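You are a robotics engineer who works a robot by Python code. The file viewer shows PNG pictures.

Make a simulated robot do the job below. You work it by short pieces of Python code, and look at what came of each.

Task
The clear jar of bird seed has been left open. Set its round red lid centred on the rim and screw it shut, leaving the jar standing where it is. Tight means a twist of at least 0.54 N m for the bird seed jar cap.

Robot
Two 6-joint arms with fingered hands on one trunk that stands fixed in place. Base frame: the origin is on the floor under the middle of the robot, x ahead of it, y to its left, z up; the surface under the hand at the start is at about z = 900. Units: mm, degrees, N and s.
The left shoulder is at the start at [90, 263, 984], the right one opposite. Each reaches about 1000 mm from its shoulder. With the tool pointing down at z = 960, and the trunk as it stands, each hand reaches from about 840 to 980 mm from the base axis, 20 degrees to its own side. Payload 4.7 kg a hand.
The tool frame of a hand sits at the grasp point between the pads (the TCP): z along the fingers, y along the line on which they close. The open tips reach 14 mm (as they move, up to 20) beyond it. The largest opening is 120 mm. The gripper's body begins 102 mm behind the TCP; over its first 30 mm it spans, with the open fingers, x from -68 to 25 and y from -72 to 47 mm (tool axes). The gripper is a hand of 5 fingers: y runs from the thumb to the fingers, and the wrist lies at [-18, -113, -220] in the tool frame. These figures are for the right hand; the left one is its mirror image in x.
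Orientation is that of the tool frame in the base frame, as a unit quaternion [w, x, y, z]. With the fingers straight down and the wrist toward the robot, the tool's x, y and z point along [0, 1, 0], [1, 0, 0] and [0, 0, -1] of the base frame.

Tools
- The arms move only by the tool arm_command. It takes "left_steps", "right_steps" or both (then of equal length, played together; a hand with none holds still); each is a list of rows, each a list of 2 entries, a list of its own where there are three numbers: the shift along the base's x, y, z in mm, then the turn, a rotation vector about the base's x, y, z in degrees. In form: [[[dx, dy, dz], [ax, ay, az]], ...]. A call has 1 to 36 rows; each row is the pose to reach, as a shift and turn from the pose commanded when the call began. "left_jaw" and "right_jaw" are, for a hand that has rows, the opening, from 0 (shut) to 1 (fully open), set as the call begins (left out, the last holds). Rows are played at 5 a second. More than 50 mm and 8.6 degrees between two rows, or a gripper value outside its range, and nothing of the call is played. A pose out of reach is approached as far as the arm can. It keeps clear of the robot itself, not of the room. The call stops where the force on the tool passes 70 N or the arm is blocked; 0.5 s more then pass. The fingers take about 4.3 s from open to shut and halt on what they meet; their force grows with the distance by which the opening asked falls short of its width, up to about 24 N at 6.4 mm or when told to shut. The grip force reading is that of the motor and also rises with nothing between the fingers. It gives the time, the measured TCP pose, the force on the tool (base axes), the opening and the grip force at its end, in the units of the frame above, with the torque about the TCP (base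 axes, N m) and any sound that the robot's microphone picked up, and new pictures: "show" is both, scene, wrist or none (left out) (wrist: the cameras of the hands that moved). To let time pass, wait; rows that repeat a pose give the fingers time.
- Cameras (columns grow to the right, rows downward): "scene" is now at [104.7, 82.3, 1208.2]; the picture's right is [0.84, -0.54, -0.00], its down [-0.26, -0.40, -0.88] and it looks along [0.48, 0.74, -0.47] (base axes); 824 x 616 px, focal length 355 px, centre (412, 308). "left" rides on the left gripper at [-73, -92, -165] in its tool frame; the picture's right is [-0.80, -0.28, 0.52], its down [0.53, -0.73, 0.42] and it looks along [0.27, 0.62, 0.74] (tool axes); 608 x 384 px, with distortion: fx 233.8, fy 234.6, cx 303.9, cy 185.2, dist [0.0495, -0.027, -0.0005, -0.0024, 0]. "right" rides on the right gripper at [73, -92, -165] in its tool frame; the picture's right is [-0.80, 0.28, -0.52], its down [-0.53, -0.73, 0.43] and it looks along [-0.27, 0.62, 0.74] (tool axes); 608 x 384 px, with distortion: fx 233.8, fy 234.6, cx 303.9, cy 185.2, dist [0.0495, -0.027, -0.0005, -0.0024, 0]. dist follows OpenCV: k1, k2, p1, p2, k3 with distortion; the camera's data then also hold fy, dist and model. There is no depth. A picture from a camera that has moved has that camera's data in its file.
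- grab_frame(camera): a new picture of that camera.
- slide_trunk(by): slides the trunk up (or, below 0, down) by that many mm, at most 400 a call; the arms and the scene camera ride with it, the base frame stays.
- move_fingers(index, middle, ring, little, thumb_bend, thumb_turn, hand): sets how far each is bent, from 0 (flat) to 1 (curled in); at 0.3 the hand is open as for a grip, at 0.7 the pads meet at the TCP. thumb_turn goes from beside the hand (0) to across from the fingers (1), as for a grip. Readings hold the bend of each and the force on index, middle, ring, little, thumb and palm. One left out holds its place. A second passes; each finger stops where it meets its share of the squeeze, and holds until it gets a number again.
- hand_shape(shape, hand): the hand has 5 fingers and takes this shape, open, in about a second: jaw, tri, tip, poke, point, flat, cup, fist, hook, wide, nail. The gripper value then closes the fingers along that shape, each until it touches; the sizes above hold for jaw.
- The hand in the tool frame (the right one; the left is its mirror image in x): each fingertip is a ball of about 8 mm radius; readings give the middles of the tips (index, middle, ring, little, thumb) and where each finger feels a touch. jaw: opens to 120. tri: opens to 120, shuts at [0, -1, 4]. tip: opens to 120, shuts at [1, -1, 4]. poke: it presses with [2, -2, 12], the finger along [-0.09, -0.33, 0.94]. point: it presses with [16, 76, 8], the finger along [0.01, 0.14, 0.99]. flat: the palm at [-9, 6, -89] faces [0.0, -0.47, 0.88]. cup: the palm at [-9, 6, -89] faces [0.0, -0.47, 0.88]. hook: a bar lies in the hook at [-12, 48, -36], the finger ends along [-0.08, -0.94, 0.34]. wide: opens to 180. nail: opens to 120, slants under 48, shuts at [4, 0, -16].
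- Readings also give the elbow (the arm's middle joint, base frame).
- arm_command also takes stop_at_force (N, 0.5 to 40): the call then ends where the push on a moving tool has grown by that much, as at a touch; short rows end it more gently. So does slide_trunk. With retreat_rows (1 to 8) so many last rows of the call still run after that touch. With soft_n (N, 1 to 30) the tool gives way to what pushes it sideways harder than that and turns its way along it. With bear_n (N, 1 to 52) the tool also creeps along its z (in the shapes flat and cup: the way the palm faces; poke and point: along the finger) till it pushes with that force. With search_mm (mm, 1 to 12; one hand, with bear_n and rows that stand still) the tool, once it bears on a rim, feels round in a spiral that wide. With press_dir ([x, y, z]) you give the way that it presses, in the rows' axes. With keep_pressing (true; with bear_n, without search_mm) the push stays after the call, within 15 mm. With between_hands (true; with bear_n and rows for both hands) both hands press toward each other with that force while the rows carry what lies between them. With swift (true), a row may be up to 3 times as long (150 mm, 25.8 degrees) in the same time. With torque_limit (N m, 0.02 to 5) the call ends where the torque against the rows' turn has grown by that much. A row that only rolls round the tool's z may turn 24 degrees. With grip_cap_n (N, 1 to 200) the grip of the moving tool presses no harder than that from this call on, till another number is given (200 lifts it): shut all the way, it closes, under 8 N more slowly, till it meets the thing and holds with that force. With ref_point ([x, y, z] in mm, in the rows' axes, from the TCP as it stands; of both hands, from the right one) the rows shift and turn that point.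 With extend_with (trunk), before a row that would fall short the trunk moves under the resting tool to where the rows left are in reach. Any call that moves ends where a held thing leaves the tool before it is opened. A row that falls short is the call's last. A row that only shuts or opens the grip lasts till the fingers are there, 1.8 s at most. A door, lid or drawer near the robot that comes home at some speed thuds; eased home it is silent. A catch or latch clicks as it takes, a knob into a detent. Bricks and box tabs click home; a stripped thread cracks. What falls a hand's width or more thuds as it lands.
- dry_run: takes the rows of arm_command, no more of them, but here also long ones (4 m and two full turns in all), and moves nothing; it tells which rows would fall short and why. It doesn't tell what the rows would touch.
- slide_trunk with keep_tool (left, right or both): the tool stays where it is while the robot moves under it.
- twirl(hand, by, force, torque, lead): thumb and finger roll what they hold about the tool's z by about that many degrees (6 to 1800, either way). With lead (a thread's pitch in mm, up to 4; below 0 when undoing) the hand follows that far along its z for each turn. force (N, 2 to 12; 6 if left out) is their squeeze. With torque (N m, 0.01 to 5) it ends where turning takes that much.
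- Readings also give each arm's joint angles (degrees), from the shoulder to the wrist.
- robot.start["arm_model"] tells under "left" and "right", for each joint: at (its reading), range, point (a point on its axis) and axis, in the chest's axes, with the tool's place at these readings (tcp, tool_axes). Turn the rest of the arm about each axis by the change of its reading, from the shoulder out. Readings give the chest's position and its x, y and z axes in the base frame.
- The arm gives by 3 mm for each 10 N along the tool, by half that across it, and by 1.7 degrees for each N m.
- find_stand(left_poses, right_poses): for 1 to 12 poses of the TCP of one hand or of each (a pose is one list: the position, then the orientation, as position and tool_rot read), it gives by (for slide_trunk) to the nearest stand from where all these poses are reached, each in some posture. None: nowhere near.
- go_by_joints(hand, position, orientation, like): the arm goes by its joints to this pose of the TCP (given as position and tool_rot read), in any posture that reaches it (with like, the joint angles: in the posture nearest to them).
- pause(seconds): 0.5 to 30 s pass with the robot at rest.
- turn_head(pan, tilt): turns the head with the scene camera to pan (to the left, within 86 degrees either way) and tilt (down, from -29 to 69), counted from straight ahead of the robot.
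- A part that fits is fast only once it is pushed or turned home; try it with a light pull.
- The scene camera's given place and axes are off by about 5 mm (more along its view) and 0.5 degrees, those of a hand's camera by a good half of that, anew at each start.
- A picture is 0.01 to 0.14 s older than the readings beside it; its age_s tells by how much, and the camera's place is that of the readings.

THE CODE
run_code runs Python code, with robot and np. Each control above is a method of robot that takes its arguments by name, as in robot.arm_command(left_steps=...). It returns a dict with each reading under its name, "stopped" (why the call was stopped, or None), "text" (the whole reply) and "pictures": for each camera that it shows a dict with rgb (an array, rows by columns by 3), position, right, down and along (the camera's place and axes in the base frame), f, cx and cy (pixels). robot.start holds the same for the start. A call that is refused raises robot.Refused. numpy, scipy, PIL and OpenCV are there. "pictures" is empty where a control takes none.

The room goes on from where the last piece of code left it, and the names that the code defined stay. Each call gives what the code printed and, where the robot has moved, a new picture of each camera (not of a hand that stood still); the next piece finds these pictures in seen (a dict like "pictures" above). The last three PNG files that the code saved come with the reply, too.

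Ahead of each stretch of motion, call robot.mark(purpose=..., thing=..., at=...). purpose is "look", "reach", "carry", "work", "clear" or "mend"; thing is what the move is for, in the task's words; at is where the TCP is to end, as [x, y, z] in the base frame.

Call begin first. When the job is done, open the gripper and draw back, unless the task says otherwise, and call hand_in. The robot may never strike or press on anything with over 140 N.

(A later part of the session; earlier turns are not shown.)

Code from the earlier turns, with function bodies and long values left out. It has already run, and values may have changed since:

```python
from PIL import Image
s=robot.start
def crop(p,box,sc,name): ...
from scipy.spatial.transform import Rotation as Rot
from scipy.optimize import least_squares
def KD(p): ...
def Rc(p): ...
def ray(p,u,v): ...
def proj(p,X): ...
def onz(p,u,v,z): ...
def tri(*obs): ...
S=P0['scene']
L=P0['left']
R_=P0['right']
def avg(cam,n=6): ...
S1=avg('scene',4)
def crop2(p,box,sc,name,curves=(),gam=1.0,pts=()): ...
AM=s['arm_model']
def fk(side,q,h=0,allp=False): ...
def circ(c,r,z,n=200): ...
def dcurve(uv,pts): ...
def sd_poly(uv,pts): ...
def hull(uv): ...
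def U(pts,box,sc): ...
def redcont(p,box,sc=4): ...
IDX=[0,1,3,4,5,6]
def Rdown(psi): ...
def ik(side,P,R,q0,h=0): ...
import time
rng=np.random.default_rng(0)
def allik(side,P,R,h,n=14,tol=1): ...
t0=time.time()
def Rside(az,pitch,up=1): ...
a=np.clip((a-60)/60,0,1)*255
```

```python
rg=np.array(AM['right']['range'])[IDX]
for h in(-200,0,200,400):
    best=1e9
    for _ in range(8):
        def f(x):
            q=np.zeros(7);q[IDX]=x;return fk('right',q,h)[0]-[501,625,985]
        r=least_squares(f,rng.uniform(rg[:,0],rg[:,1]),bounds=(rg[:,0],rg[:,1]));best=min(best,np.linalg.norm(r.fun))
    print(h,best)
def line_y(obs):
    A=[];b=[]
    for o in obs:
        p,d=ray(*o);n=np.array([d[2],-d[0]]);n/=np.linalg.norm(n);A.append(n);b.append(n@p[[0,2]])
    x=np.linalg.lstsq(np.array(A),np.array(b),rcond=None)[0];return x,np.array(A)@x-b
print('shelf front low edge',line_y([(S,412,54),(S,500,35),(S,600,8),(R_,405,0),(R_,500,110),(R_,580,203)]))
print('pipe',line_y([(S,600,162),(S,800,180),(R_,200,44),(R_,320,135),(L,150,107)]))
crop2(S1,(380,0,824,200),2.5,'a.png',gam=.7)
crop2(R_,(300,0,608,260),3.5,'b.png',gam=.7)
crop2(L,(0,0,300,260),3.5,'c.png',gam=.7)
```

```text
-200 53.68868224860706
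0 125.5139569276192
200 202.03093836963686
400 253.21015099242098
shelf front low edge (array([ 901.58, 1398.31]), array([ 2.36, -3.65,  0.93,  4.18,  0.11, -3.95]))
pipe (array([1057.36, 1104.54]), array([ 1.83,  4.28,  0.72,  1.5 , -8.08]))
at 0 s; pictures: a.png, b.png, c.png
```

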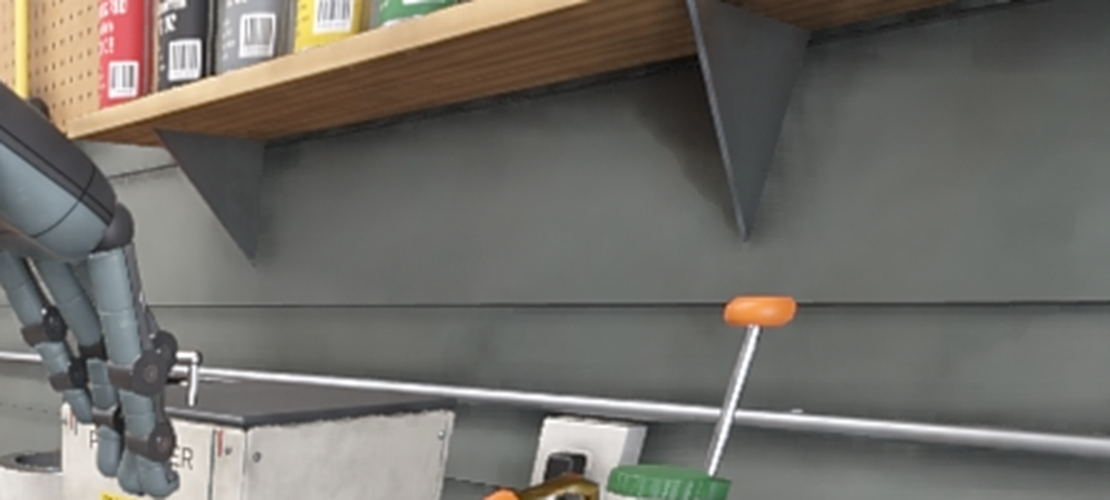

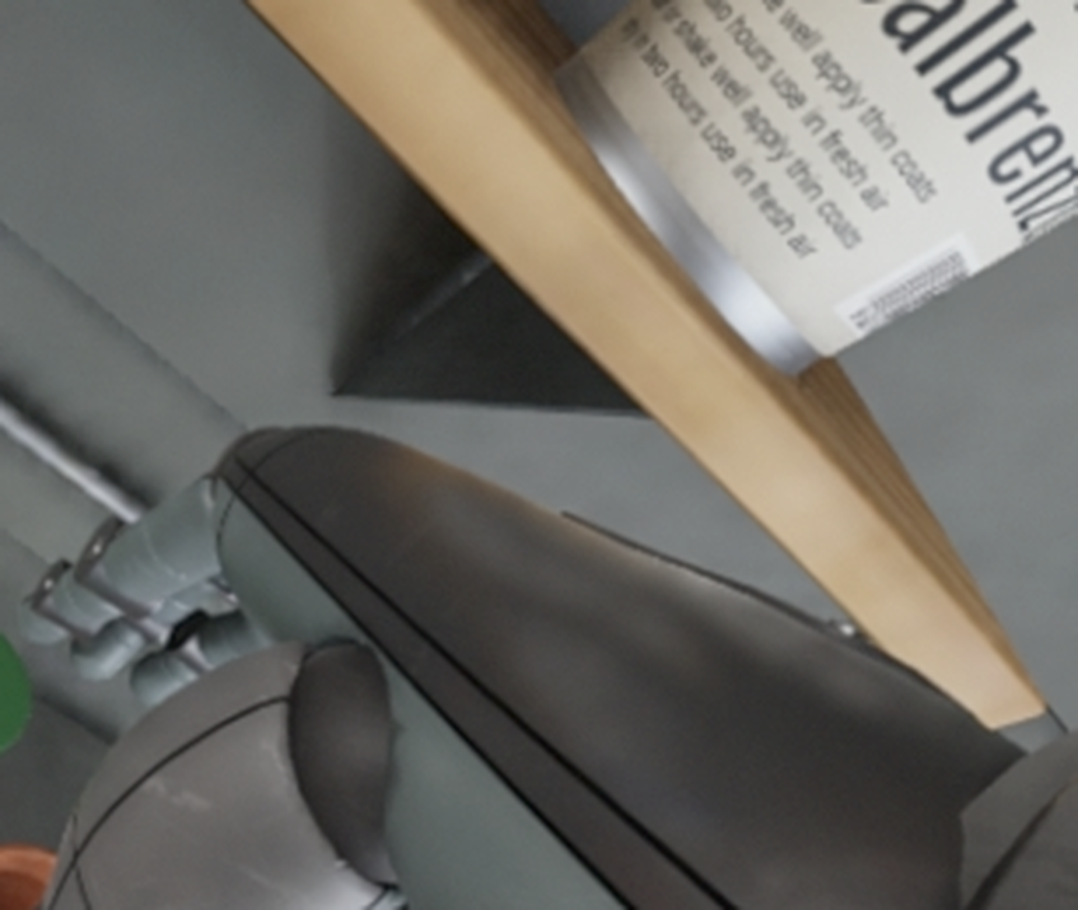

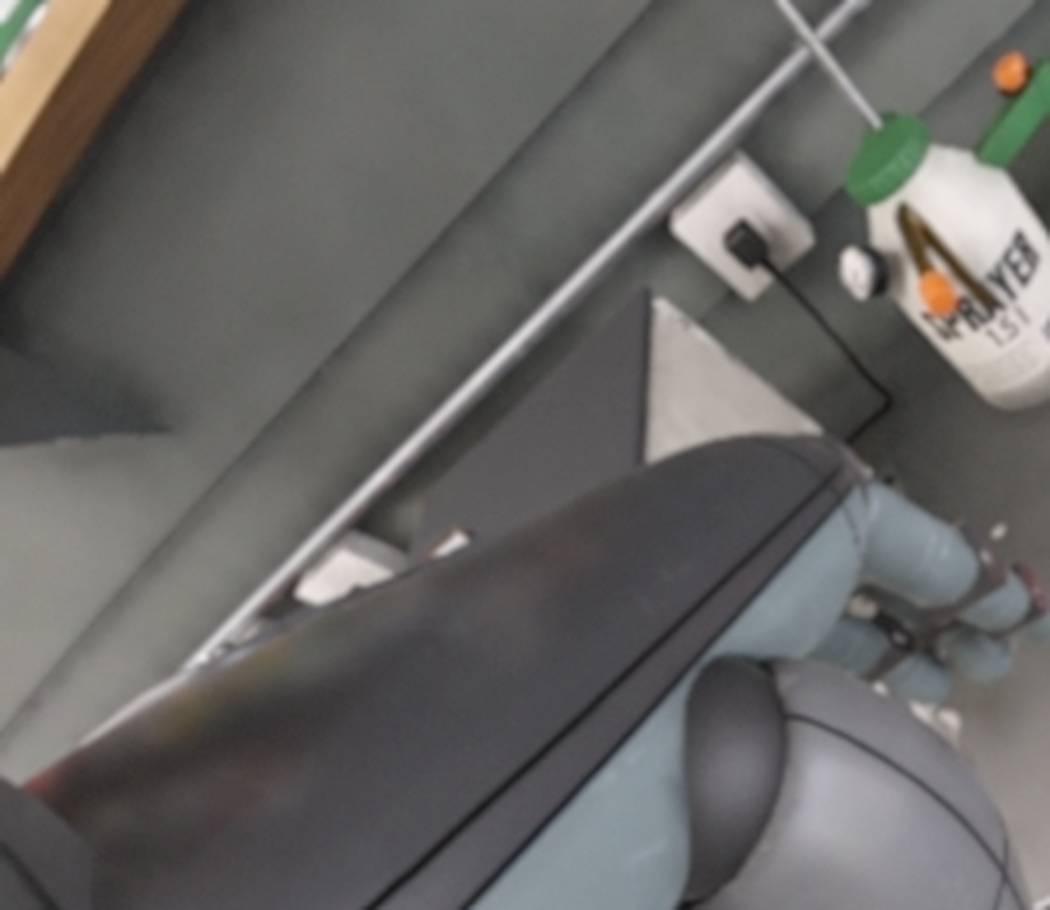

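```python
X,e=tri((S,345+1087/5-.5,130+150/5-.5),(L,650/3.5-.5,288/3.5-.5));print('shaker top back',X,e)
print('top front',onz(S,345+665/5-.5,130+185/5-.5,X[2]))
print('handle',tri((S,345+567/5-.5,130+62/5-.5),(L,464/3.5-.5,536/3.5-.5)))
for z in(897,903,908):print(z,onz(S,345+622/5-.5,130+768/5-.5,z),onz(S,345+1005/5-.5,130+652/5-.5,z))
for h in (400,440,470,490):
    q=[-10,84,0,108,70,-47,20];print(h)
    for psi in (0,30,45,60,70,80,90,100,110):
        q,e=ik('left',np.array([503,625,1058]),Rdown(psi),q,h)
        print('  ',psi,q.round(0),round(e,1),fk('left',q,h,True)[2][3].round(0))
def quat(R): x=Rot.from_matrix(R).as_quat();return [x[3],x[0],x[1],x[2]]
print(robot.find_stand(left_poses=[[578,360,912]+quat(Rdown(30)),[503,625,1058]+quat(Rdown(90)),[503,625,1090]+quat(Rdown(85)),[503,625,1058]+quat(Rdown(30))])['text'])
```

```text
shaker top back [ 833.8   606.14 1133.79] [np.float64(6.90012425068634), np.float64(6.900124250686351)]
top front [ 557.56  577.07 1133.79]
handle (array([ 617.8 ,  699.8 , 1169.76]), [np.float64(6.578033328756707), np.float64(6.578033328756855)])
897 [581.91 601.41 897.  ] [834.44 605.82 897.  ]
903 [572.71 591.4  903.  ] [820.37 595.73 903.  ]
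908 [565.04 583.06 908.  ] [808.65 587.32 908.  ]
400
   0 [-10.  84.   0. 107.  70. -47.  20.] 0.0 [  69.  692. 1324.]
   30 [ -4.  77.   0. 115.  46. -70.  59.] 0.0 [  84.  684. 1277.]
   45 [  1.  71.   0. 117.  39. -86.  69.] 0.0 [ 106.  672. 1236.]
   60 [   6.   65.    0.  117.   32. -101.   78.] 0.0 [ 136.  653. 1197.]
   70 [  10.   61.    0.  116.   28. -110.   83.] 0.0 [ 158.  638. 1175.]
   80 [  11.   59.    0.  114.   26. -115.   89.] 10.5 [ 168.  631. 1167.]
   90 [  11.   61.    0.  112.   29. -115.   97.] 33.7 [ 164.  636. 1174.]
   100 [  10.   62.    0.  110.   33. -115.  106.] 55.7 [ 160.  642. 1183.]
   110 [  10.   64.    0.  108.   38. -115.  116.] 76.0 [ 154.  648. 1195.]
440
   0 [ -9.  77.   0. 106.  65. -50.  17.] 0.0 [  66.  683. 1312.]
   30 [ -5.  71.   0. 113.  41. -71.  55.] 0.0 [  80.  671. 1269.]
   45 [ -0.  66.   0. 115.  33. -85.  66.] 0.0 [ 101.  656. 1235.]
   60 [  4.  60.   0. 115.  27. -99.  75.] 0.0 [ 128.  636. 1202.]
   70 [   8.   57.    0.  114.   23. -107.   80.] 0.0 [ 149.  621. 1183.]
   80 [  11.   53.    0.  112.   19. -115.   85.] 0.0 [ 170.  606. 1169.]
   90 [  11.   54.    0.  109.   20. -115.   93.] 23.3 [ 169.  609. 1172.]
   100 [  11.   55.    0.  106.   23. -115.  101.] 45.9 [ 169.  612. 1177.]
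   110 [  11.   56.    0.  104.   27. -115.  110.] 67.2 [ 167.  618. 1185.]
470
   0 [ -8.  72.   0. 104.  62. -51.  14.] 0.0 [  65.  673. 1307.]
   30 [ -5.  66.   0. 112.  38. -70.  52.] 0.0 [  77.  658. 1267.]
   45 [ -1.  61.   0. 113.  30. -84.  64.] 0.0 [  96.  642. 1237.]
   60 [  3.  56.   0. 113.  23. -97.  73.] 0.0 [ 123.  622. 1207.]
   70 [   6.   53.    0.  112.   19. -105.   79.] 0.0 [ 143.  607. 1191.]
   80 [   9.   50.    0.  110.   15. -112.   84.] 0.0 [ 163.  593. 1179.]
   90 [  11.   49.    0.  107.   14. -115.   90.] 12.7 [ 173.  587. 1176.]
   100 [  11.   50.    0.  104.   16. -115.   98.] 35.4 [ 175.  589. 1178.]
   110 [  12.   50.    0.  100.   18. -115.  106.] 57.1 [ 178.  592. 1183.]
490
   0 [ -8.  69.   0. 102.  61. -51.  12.] 0.0 [  64.  666. 1306.]
   30 [ -5.  63.   0. 110.  35. -69.  51.] 0.0 [  75.  649. 1268.]
   45 [ -1.  59.   0. 112.  27. -82.  63.] 0.0 [  94.  632. 1239.]
   60 [  3.  54.   0. 111.  20. -95.  72.] 0.0 [ 119.  612. 1212.]
   70 [   6.   51.    0.  110.   16. -103.   78.] 0.0 [ 138.  597. 1198.]
   80 [   8.   48.    0.  108.   13. -110.   83.] 0.0 [ 158.  584. 1187.]
   90 [  11.   47.    0.  106.   10. -115.   89.] 4.3 [ 175.  573. 1181.]
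   100 [  11.   47.    0.  102.   11. -115.   97.] 27.1 [ 179.  573. 1182.]
   110 [  12.   47.    0.   98.   14. -115.  105.] 48.7 [ 185.  575. 1185.]
by: None
at 0 s; pictures: scene
```

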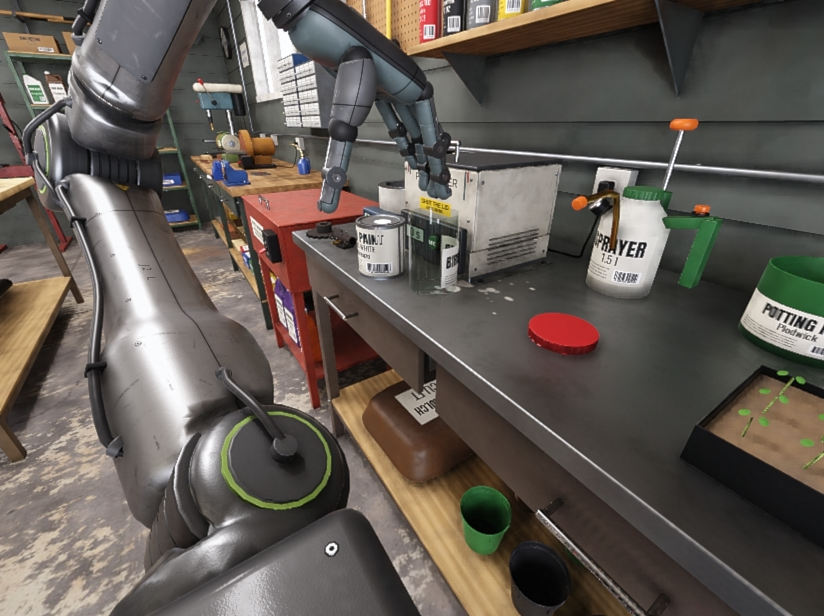

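```python
def Rg(psi,tau=0,nu=0):
    # lean tau about tool y: wrist toward the little finger's side
    return Rdown(psi)@Rot.from_euler('y',-tau,degrees=True).as_matrix()@Rot.from_euler('x',nu,degrees=True).as_matrix()
print(Rg(90,10)@np.array([18,-113,-220]), (Rg(90,10)@np.array(s['left_fingertips']).T).T)
for h in (400,470):
  for tau in (10,15,20):
    q=[-5,77,0,116,46,-70,59];print(h,tau)
    for psi in (45,60,80,90,100,110,120,130):
        q,e=ik('left',np.array([505,628,1055]),Rg(psi,tau),q,h)
        print('  ',psi,q.round(0),round(e,1),fk('left',q,h,True)[2][3].round(0))
```

```text
[ -55.93 -113.    213.53] [[  7.56  67.6   -3.13]
 [-11.49  68.    -6.8 ]
 [-32.49  68.5   -5.22]
 [-54.68  66.4   12.39]
 [  0.31 -69.1   -3.5 ]]
400 10
   45 [ -7.  78.   0. 116.  44. -68.  78.] 0.0 [  73.  686. 1284.]
   60 [ -2.  72.   0. 118.  37. -85.  89.] 0.0 [  95.  673. 1238.]
   80 [   6.   63.    0.  118.   28. -107.   99.] 0.0 [ 138.  645. 1181.]
   90 [  10.   59.    0.  116.   24. -115.  103.] 2.2 [ 160.  629. 1161.]
   100 [   9.   60.    0.  114.   26. -115.  111.] 27.0 [ 156.  633. 1166.]
   110 [   9.   61.    0.  112.   30. -115.  120.] 50.9 [ 153.  638. 1173.]
   120 [   8.   63.    0.  110.   34. -115.  129.] 73.2 [ 149.  644. 1184.]
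   130 [   8.   65.    0.  108.   41. -115.  139.] 93.2 [ 144.  652. 1198.]
400 15
   45 [-12.  82.   0. 115.  45. -59.  83.] 0.0 [  60.  690. 1307.]
   60 [ -6.  75.   0. 119.  38. -77.  94.] 0.0 [  77.  680. 1261.]
   80 [   3.   65.    0.  120.   29. -101.  104.] 0.0 [ 117.  654. 1193.]
   90 [   7.   60.    0.  119.   24. -111.  108.] 0.0 [ 142.  636. 1166.]
   100 [   8.   59.    0.  117.   23. -115.  114.] 14.5 [ 152.  629. 1157.]
   110 [   8.   60.    0.  114.   25. -115.  122.] 40.0 [ 150.  633. 1163.]
   120 [   8.   61.    0.  112.   29. -115.  131.] 64.4 [ 147.  638. 1172.]
   130 [   7.   63.    0.  110.   35. -115.  141.] 86.9 [ 143.  646. 1185.]
400 20
   45 [-16.  84.   0. 114.  45. -50.  88.] 0.0 [  50.  692. 1327.]
   60 [-10.  78.   0. 119.  37. -69. 100.] 0.0 [  61.  685. 1282.]
   80 [ -1.  67.   0. 121.  29. -94. 110.] 0.0 [  97.  661. 1206.]
   90 [   4.   62.    0.  121.   24. -106.  113.] 0.0 [ 123.  642. 1172.]
   100 [   8.   57.    0.  119.   19. -115.  116.] 2.4 [ 148.  624. 1147.]
   110 [   7.   58.    0.  117.   20. -115.  124.] 29.6 [ 146.  626. 1150.]
   120 [   7.   59.    0.  114.   23. -115.  132.] 56.0 [ 145.  630. 1157.]
   130 [   7.   61.    0.  112.   28. -115.  141.] 81.0 [ 142.  637. 1168.]
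470 10
   45 [ -7.  66.   0. 112.  35. -68.  72.] 0.0 [  66.  659. 1269.]
   60 [ -3.  61.   0. 114.  27. -83.  83.] 0.0 [  85.  642. 1236.]
   80 [   3.   54.    0.  113.   18. -101.   94.] 0.0 [ 123.  612. 1193.]
   90 [   7.   51.    0.  112.   14. -109.   99.] 0.0 [ 145.  596. 1177.]
   100 [   9.   48.    0.  109.   11. -115.  105.] 5.5 [ 163.  583. 1168.]
   110 [  10.   48.    0.  106.   12. -115.  112.] 29.7 [ 166.  583. 1168.]
   120 [  10.   48.    0.  103.   14. -115.  120.] 52.9 [ 171.  583. 1170.]
   130 [  11.   49.    0.   99.   18. -115.  128.] 74.6 [ 176.  586. 1175.]
470 15
   45 [-10.  69.   0. 111.  37. -61.  75.] 0.0 [  52.  665. 1284.]
   60 [ -6.  64.   0. 114.  28. -76.  88.] 0.0 [  67.  650. 1250.]
   80 [  0.  56.   0. 115.  19. -96.  99.] 0.0 [ 103.  619. 1201.]
   90 [   4.   52.    0.  114.   14. -105.  104.] 0.0 [ 126.  602. 1180.]
   100 [   7.   48.    0.  112.   10. -113.  108.] 0.0 [ 150.  584. 1165.]
   110 [   8.   47.    0.  109.    9. -115.  114.] 17.5 [ 160.  577. 1160.]
   120 [   9.   47.    0.  105.   10. -115.  122.] 42.3 [ 165.  575. 1159.]
   130 [  10.   47.    0.  101.   11. -115.  129.] 65.9 [ 172.  575. 1161.]
470 20
   45 [-13.  70.   0. 110.  39. -53.  78.] 0.0 [  39.  669. 1297.]
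   60 [-10.  65.   0. 114.  29. -69.  92.] 0.0 [  51.  655. 1262.]
   80 [ -3.  57.   0. 117.  19. -90. 104.] 0.0 [  84.  625. 1207.]
   90 [   1.   53.    0.  116.   14. -100.  108.] 0.0 [ 107.  606. 1183.]
   100 [   4.   49.    0.  115.    9. -109.  112.] 0.0 [ 132.  587. 1163.]
   110 [   7.   46.    0.  112.    5. -115.  117.] 5.3 [ 153.  571. 1151.]
   120 [   8.   45.    0.  108.    4. -115.  123.] 31.3 [ 159.  566. 1147.]
   130 [   9.   44.    0.  104.    4. -115.  130.] 56.6 [ 168.  561. 1145.]
at 0 s; pictures: none, as the robot has not moved
```

```python
p0=np.array(s['left_position'])
for p1,ps1 in (([520,380,1100],0),([560,370,1060],-10),([450,390,1120],0)):
    q=AM['left']['at'];print(p1)
    for t in np.linspace(0,1,6):
        q,e=ik('left',p0+(np.array(p1)-p0)*t,Rg(ps1*t),q,0);print('  ',q.round(0),round(e,1),fk('left',q,0,True)[2][3].round(0))
    for h in (80,160,240,320,400,470):
        q,e=ik('left',np.array(p1),Rg(ps1),q,h);print('  h',h,q.round(0),round(e,1),fk('left',q,h,True)[2][3].round(0))
for sd in('left','right'):
  q=AM[sd]['at']
  for h in (80,160,240,320,400,470):
    q,e=ik(sd,np.array(s[sd+'_position']),Rg(0),q,h);print(sd,h,q.round(0),round(e,1),fk(sd,q,h,True)[2][3].round(0))
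```

```text
[520, 380, 1100]
   [  70.  112.    0.  122.  123. -105.   50.] 0.0 [  70.  657. 1152.]
   [  75.   97.    0.  123.  116. -115.   57.] 5.5 [ 174.  660. 1122.]
   [  72.   91.    0.  123.  109. -115.   57.] 14.5 [ 214.  656. 1102.]
   [  70.   86.    0.  122.  102. -115.   55.] 24.6 [ 250.  649. 1080.]
   [  68.   80.    0.  120.   95. -115.   53.] 35.1 [ 284.  638. 1055.]
   [  66.   74.    0.  117.   88. -115.   49.] 45.3 [ 317.  623. 1029.]
  h 80 [  59.   71.    0.  124.   83. -115.   52.] 21.1 [ 321.  624. 1065.]
  h 160 [  50.   66.    0.  130.   76. -115.   53.] 4.5 [ 321.  620. 1088.]
  h 240 [  39.   62.    0.  134.   67. -112.   51.] 0.0 [ 300.  617. 1101.]
  h 320 [  28.   56.    0.  136.   56. -108.   45.] 0.0 [ 267.  604. 1107.]
  h 400 [  18.   47.    0.  135.   43. -104.   37.] 0.0 [ 224.  572. 1112.]
  h 470 [ 11.  40.   0. 132.  34. -98.  28.] 0.0 [ 181.  535. 1126.]
[560, 370, 1060]
   [  70.  112.    0.  122.  123. -105.   50.] 0.0 [  70.  657. 1152.]
   [  74.   95.    0.  123.  115. -115.   57.] 1.5 [ 187.  659. 1117.]
   [  71.   88.    0.  123.  107. -115.   54.] 7.3 [ 237.  652. 1089.]
   [  68.   80.    0.  121.   99. -115.   50.] 14.8 [ 282.  639. 1057.]
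   [  66.   73.    0.  118.   90. -115.   45.] 22.6 [ 322.  621. 1022.]
   [  64.   65.    0.  113.   82. -115.   38.] 28.8 [360. 595. 988.]
  h 80 [  56.   62.    0.  119.   76. -115.   39.] 8.0 [ 359.  593. 1015.]
  h 160 [  47.   59.    0.  125.   70. -112.   38.] 0.0 [ 341.  593. 1034.]
  h 240 [  36.   55.    0.  128.   61. -107.   34.] 0.0 [ 308.  590. 1049.]
  h 320 [  26.   49.    0.  128.   52. -102.   28.] 0.0 [ 271.  571. 1061.]
  h 400 [ 18.  41.   0. 126.  42. -97.  20.] 0.0 [ 229.  539. 1080.]
  h 470 [ 12.  35.   0. 122.  35. -90.  12.] 0.0 [ 192.  506. 1107.]
[450, 390, 1120]
   [  70.  112.    0.  122.  123. -105.   50.] 0.0 [  70.  657. 1152.]
   [ 53. 125.   0. 121. 125. -87.  40.] 0.0 [   3.  622. 1199.]
   [ 43. 132.   0. 120. 126. -76.  36.] 0.0 [ -13.  590. 1238.]
   [ 34. 138.   0. 119. 129. -66.  31.] 0.0 [ -12.  557. 1275.]
   [ 26. 143.   0. 116. 133. -58.  27.] 0.0 [  -0.  524. 1306.]
   [ 19. 147.   0. 114. 136. -52.  24.] 4.2 [  18.  501. 1327.]
  h 80 [ 17. 141.   0. 125. 121. -46.  38.] 0.0 [  38.  536. 1384.]
  h 160 [ 11. 135.   0. 134. 101. -42.  54.] 0.0 [  67.  568. 1437.]
  h 240 [ -2. 135.   0. 141.  76. -34.  74.] 0.0 [ 109.  568. 1513.]
  h 320 [-23. 143.   0. 143.  31. -28. 116.] 0.0 [ 188.  530. 1606.]
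  h 400 [-41. 147.   0. 143.  -4. -35. 145.] 17.5 [ 259.  524. 1650.]
  h 470 [-54. 147.   0. 139. -22. -41. 157.] 46.9 [ 293.  538. 1675.]
left 80 [  65.  110.    0.  134.  121. -101.   58.] 36.6 [  84.  659. 1227.]
left 160 [ 55. 111.   0. 144. 115. -93.  64.] 60.9 [  86.  659. 1306.]
left 240 [ 34. 112.   0. 144. 105. -80.  60.] 90.7 [  87.  657. 1389.]
left 320 [  7. 114.   0. 144.  88. -62.  59.] 108.1 [  99.  657. 1467.]
left 400 [-24. 115.   0. 144.  55. -41.  73.] 99.4 [ 113.  660. 1534.]
left 470 [-53. 119.   0. 144.  -6. -35. 117.] 66.8 [ 139.  657. 1598.]
right 80 [ 115.    7.    0.   40.   13. -115.   25.] 25.2 [ 457. -123. 1257.]
right 160 [ 105.    4.    0.   51.   10. -115.   26.] 49.9 [ 486. -123. 1259.]
right 240 [  91.   -0.    0.   66.    4. -115.   26.] 59.2 [ 499. -124. 1233.]
right 320 [  77.   -6.    0.   81.   -5. -115.   22.] 49.6 [ 481. -114. 1207.]
right 400 [  67.  -12.    0.   90.  -14. -115.   18.] 23.3 [ 447. -100. 1212.]
right 470 [  60.  -15.    0.   93.  -18. -113.   15.] 0.0 [ 419.  -94. 1237.]
at 0 s; pictures: none, as the robot has not moved
```

```python
robot.mark(purpose='look',thing='room above the arms before raising the trunk',at=list(s['left_position']))
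r=robot.turn_head(pan=25,tilt=-25)
Sup=r['pictures']['scene']
print(proj(Sup,[[592,-7,1500],[592,-7,2050],[180,434,1900],[790,14,1800]]))
```

```text
[[595.72 295.18]
 [534.38  42.33]
 [150.65 -47.9 ]
 [554.11 209.4 ]]
at 2 s; pictures: scene
```

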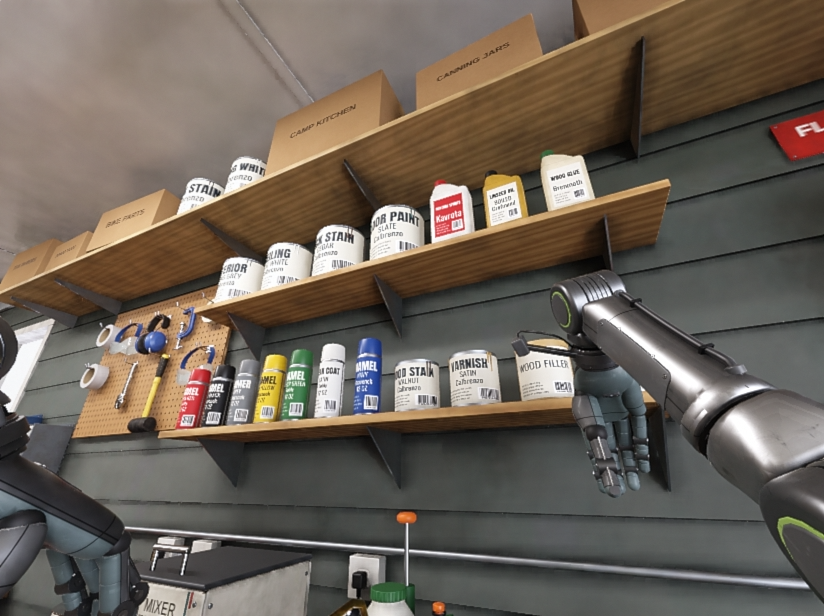

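```python
def onx(p,u,v,x):
    o,d=ray(p,u,v); return o+d*(x-o[0])/d[0]
for nm,back,front in (('top',(760,98),(600,36)),('top',(120,302),(150,226)),('mid',(630,252),(620,196)),('low',(500,428),(500,408))):
    B=onx(Sup,*back,1075);print(nm,B,onz(Sup,*front,B[2]))
o,d=ray(Sup,597,270);print('wrist top',o+d*np.linalg.norm(np.array([592,-7,1501])-o))
crop2(Sup,(450,0,824,420),2.5,'a.png')
```

```text
top [1075.   -538.63 2194.98] [ 731.64 -152.21 2194.98]
top [1075.   2333.47 2179.67] [ 715.91 1462.07 2179.67]
mid [1075.   -151.68 1818.43] [ 828.32 -115.83 1818.43]
low [1075.    233.25 1394.96] [ 765.88  165.38 1394.96]
wrist top [ 578.19  -14.05 1528.38]
at 2 s; pictures: a.png
```

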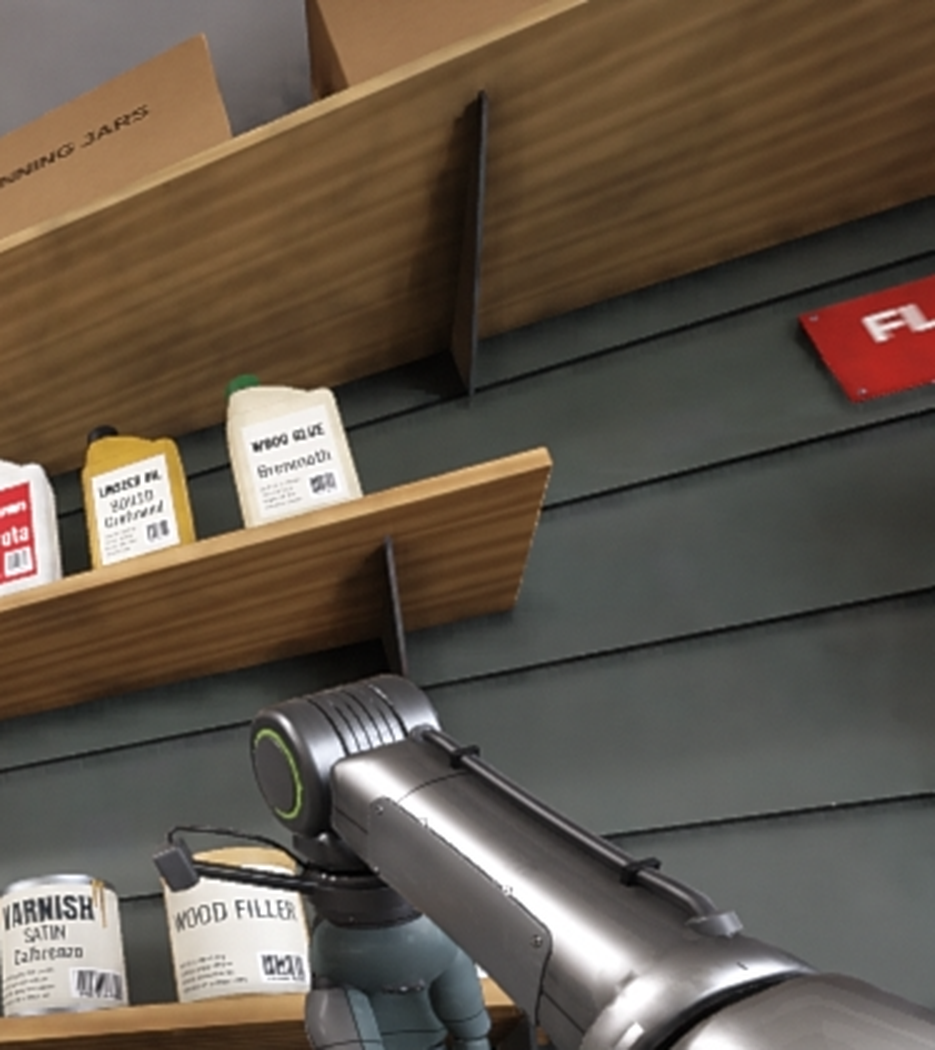

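```python
print('low front low edge',line_y([(S,380+100/2.5,136/2.5),(S,380+350/2.5,68/2.5),(S,380+590/2.5,0),(R_,300+248/3.5,0),(R_,300+650/3.5,412/3.5),(R_,300+988/3.5,728/3.5),(L,0,185/3.5),(L,125/3.5,0)]))
print('bracket tip',tri((Sup,671,490),(R_,300+333/3.5,393/3.5)))
print('left bracket tip',tri((S,380+255/2.5,264/2.5),(L,172/3.5,430/3.5)))
print('tin foot',tri((Sup,658,400),(R_,300+1042/3.5,712/3.5)))
B=onx(Sup,450+513/2.5,608/2.5,1075);print(B,onz(Sup,450+550/2.5,465/2.5,B[2]))
print(line_y([(Sup,500,418),(Sup,200,437),(R_,300+248/3.5,0),(R_,300+650/3.5,412/3.5)]))
print(onx(R_,300+1042/3.5,712/3.5,850),onx(R_,300+988/3.5,728/3.5,850),onx(Sup,450+550/2.5,465/2.5,850),onx(Sup,450+546/2.5,447/2.5,850))
```

```text
low front low edge (array([ 868.26, 1394.23]), array([-7.58, -1.78,  2.98, -2.88, -2.82,  4.14,  4.72,  3.07]))
bracket tip (array([1044.44,  -95.76, 1262.25]), [np.float64(1.5121998182309597), np.float64(1.5121998182309975)])
left bracket tip (array([1027.95, 1085.48, 1250.78]), [np.float64(8.265427191253572), np.float64(8.265427191253544)])
tin foot (array([ 735.44,  -70.42, 1407.95]), [np.float64(22.04155123533812), np.float64(22.041551235337717)])
[1075.   -210.84 1828.65] [ 852.61 -210.44 1828.65]
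(array([ 873.45, 1390.24]), array([ 2.23, -2.26, -0.01,  0.05]))
[ 850.   -245.76 1414.94] [ 850.   -245.91 1401.67] [ 850.   -209.57 1826.74] [ 850.   -211.58 1845.49]
at 2 s; pictures: none, as the robot has not moved
```

```python
for x in (820,850,880):
    print(x,onx(R_,300+248/3.5,0,x),onx(R_,300+650/3.5,412/3.5,x),onx(R_,300+412/3.5,0,x),onx(R_,300+785/3.5,400/3.5,x),onx(Sup,500,418,x),onx(Sup,500,408,x),onx(S,380+350/2.5,68/2.5,x))
print('bracket mid',tri((Sup,401,488),(S,380+745/2.5,241/2.5)))
print('sprayer knob',tri((Sup,406,518),(S,684,124)))
crop2(Sup,(380,330,700,510),3.5,'a.png',gam=.7)
```

```text
820 [ 820.     74.89 1401.22] [ 820.    -53.72 1401.27] [ 820.     51.31 1418.71] [ 820.    -69.11 1420.13] [ 820.    178.25 1385.36] [ 820.    176.37 1403.59] [ 820.    765.08 1380.76]
850 [ 850.     72.94 1395.05] [ 850.    -74.81 1395.1 ] [ 850.     45.85 1415.14] [ 850.    -92.48 1416.77] [ 850.    184.43 1389.36] [ 850.    182.46 1408.37] [ 850.    793.72 1388.  ]
880 [ 880.     70.99 1388.88] [ 880.    -95.9  1388.94] [ 880.     40.39 1411.57] [ 880.   -115.86 1413.41] [ 880.    190.6  1393.35] [ 880.    188.56 1413.15] [ 880.    822.36 1395.24]
bracket mid (array([1180.04,  569.16, 1251.7 ]), [np.float64(3.6510065721930114), np.float64(3.6510065721928493)])
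sprayer knob (array([ 986.09,  456.11, 1196.23]), [np.float64(2.002644993105543), np.float64(2.002644993105384)])
at 2 s; pictures: a.png
```

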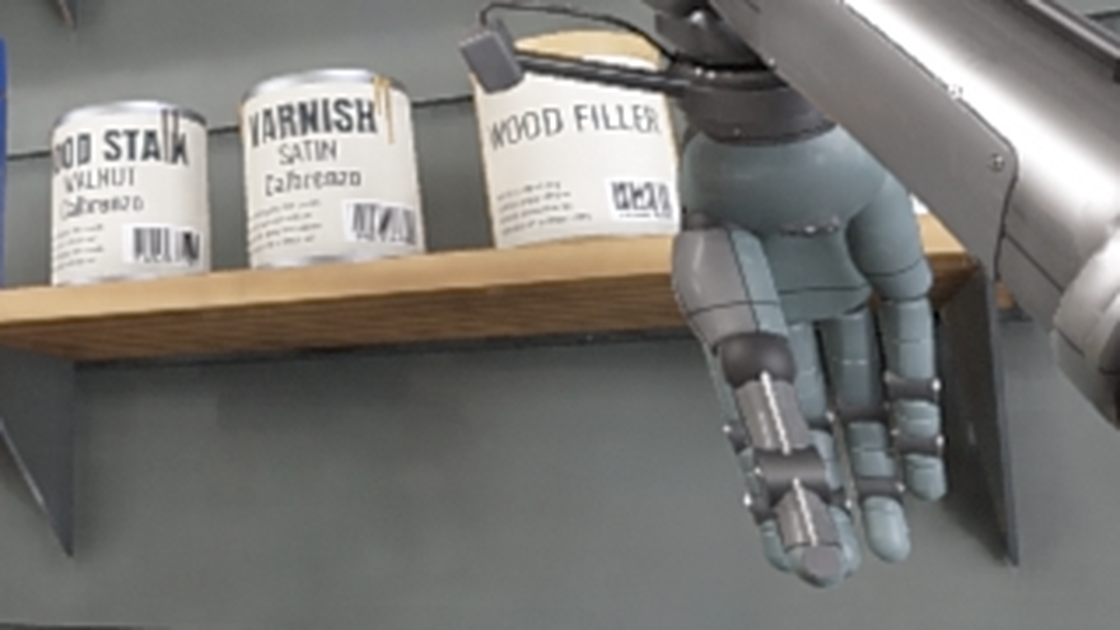

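```python
robot.mark(purpose='reach',thing='round red lid',at=[578,360,912])
r=robot.turn_head(pan=50,tilt=45);S2=r['pictures']['scene']
r=robot.slide_trunk(by=400);print(r['text'])
S3=avg('scene',3)
crop2(S2,(300,40,600,260),4,'a.png',gam=.7)
uv=proj(S3,[503,625,980])[0];print(uv)
b=(int(uv[0])-70,int(uv[1])-70,int(uv[0])+80,int(uv[1])+60);print(b)
crop2(S3,b,8,'b.png',gam=.7)
```

```text
time: 9.0
left_position: [295.9, 418.8, 1546.1]
left_tool_rot: [0.0, 0.707, 0.708, 0.0]
left_ft_force: [1.0, 0.9, -0.6]
left_wrist_torque: [-0.02, 0.02, 0.01]
left_width: 119.6
left_grasp_force: 0.0
left_shape: jaw
left_bend: [0.3, 0.3, 0.3, 0.3, 0.3, 0.97]
left_finger forces: [0.0, 0.1, 0.0, 0.0, 0.1, 0.0]
left_fingertips: [[-6.9, 67.6, 4.4], [12.5, 68.0, 4.7], [32.9, 68.5, -0.5], [51.7, 66.4, -21.7], [0.3, -69.1, 3.5]]
left_joint angles: [65.8, 117.5, 0.0, 122.2, 125.0, -100.1, 46.8]
left_elbow: [32.6, 646.0, 1567.4]
right_position: [710.1, 13.9, 1677.0]
right_tool_rot: [0.0, 0.707, 0.707, -0.001]
right_ft_force: [-0.2, 0.4, -0.5]
right_wrist_torque: [0.01, 0.0, 0.0]
right_width: 119.7
right_grasp_force: 0.0
right_shape: jaw
right_bend: [0.3, 0.3, 0.3, 0.3, 0.3, 0.97]
right_finger forces: [0.0, 0.0, 0.0, 0.1, 0.0, 0.0]
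right_fingertips: [[6.6, 67.7, 3.5], [-12.8, 67.6, 4.7], [-32.1, 69.2, 0.0], [-51.2, 67.2, -22.6], [-0.1, -68.5, 3.0]]
right_joint angles: [126.0, 10.1, 0.0, 25.9, 14.3, -111.3, 23.1]
right_elbow: [410.8, -125.1, 1652.6]
trunk travel left (down, up): [-848.0, 92.0]
chest position: [4.3, 2.3, 1370.5]
chest axes: [[1.0, 0.0, -0.0027], [0.0, 1.0, -0.0023], [0.0027, 0.0023, 1.0]]
head pan, tilt: [49.9, 45.0]
[389.96 284.99]
(319, 214, 469, 344)
at 9 s; pictures: scene, right, left, a.png, b.png
```

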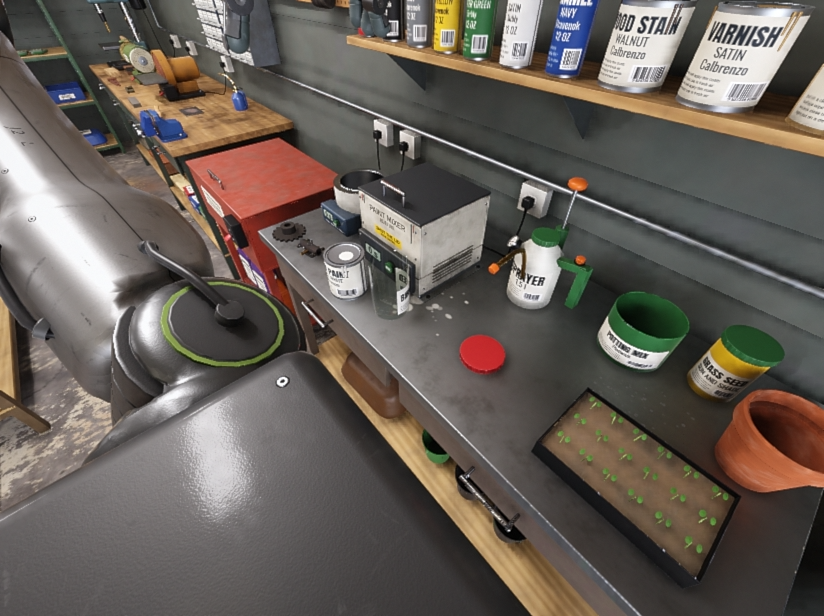

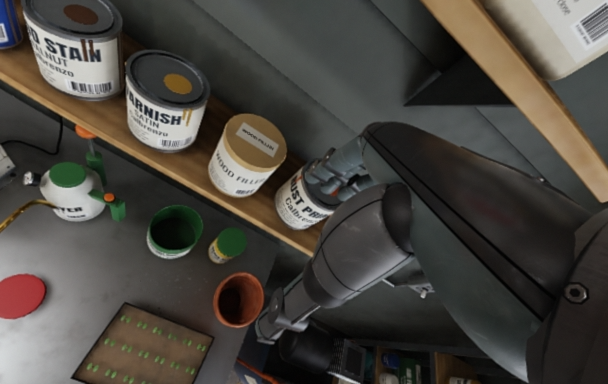

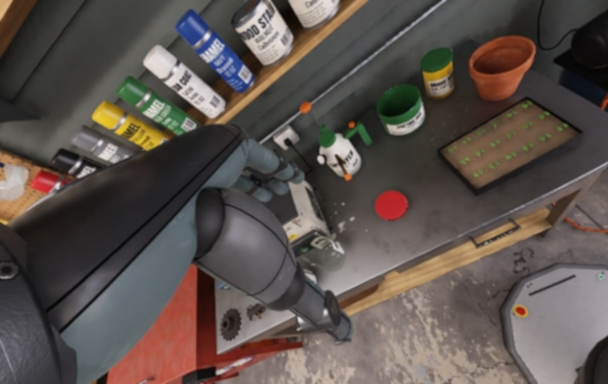

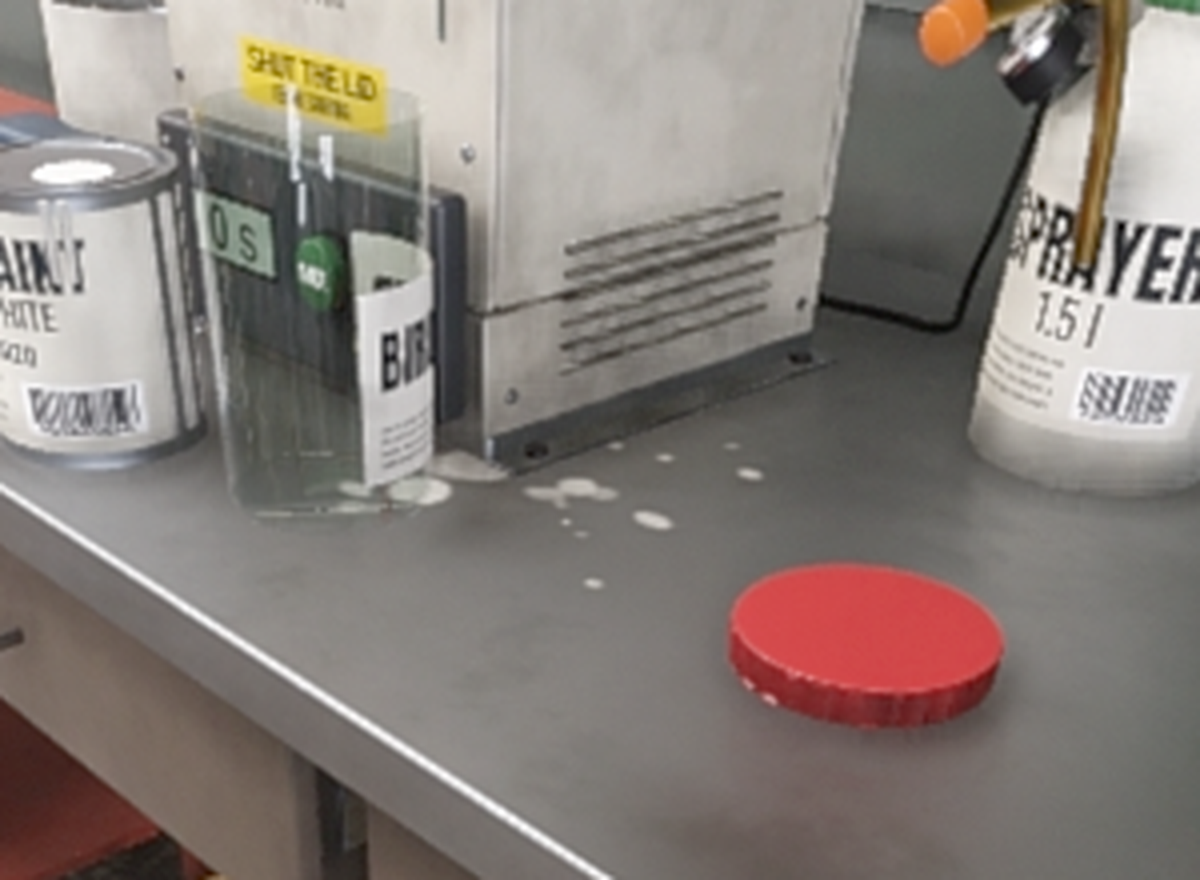

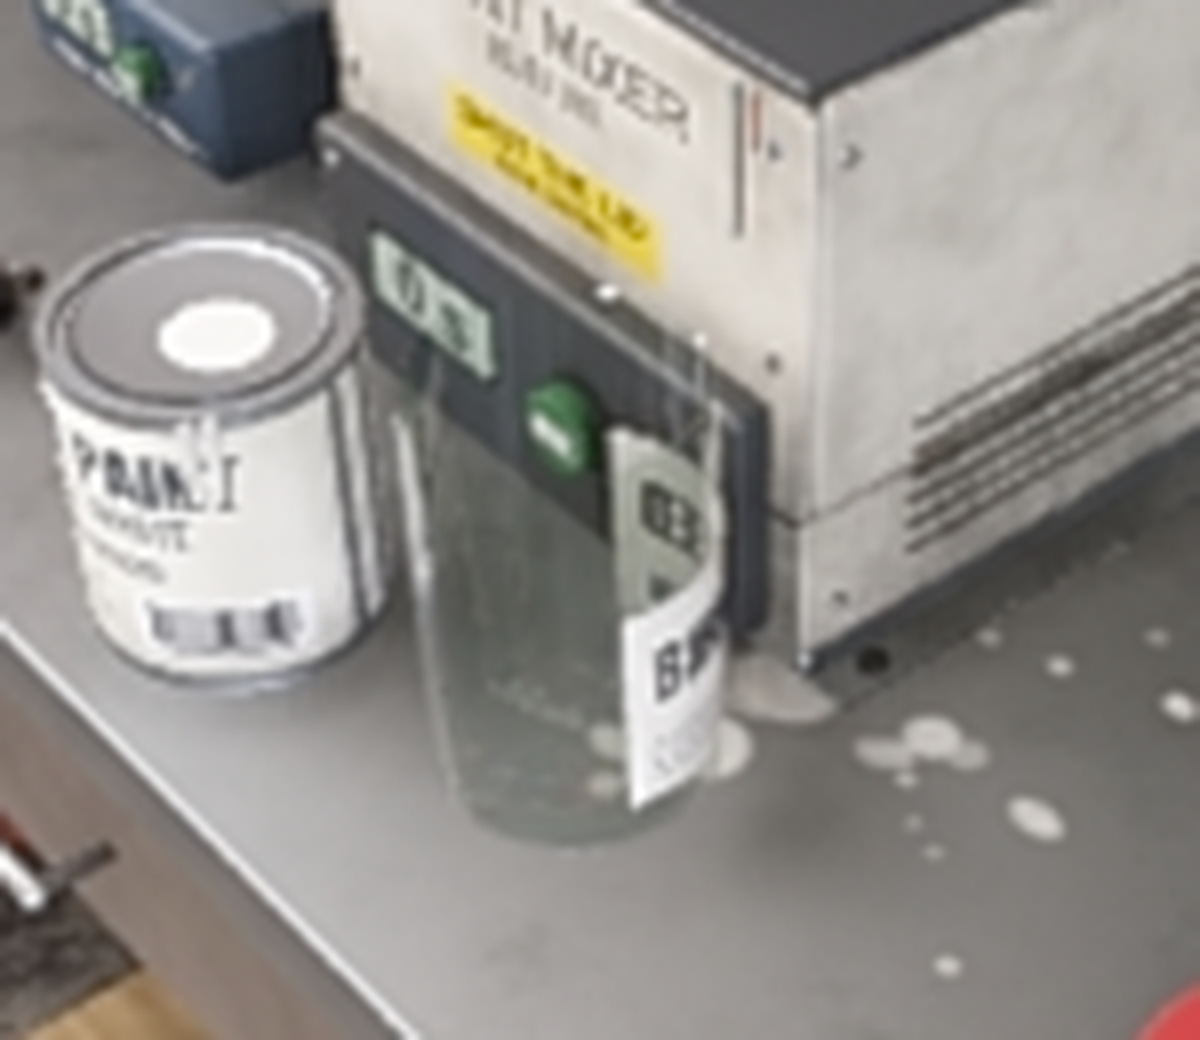

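```python
L3=avg('left',4);R3=avg('right',3)
crop2(L3,(270,160,420,300),8,'a.png',gam=.7)
crop2(S3,(340,150,640,400),4,'b.png',gam=.7)
crop2(S2,(0,0,824,616),1.5,'c.png',gam=.7)
```

```text
at 9 s; pictures: a.png, b.png, c.png
```

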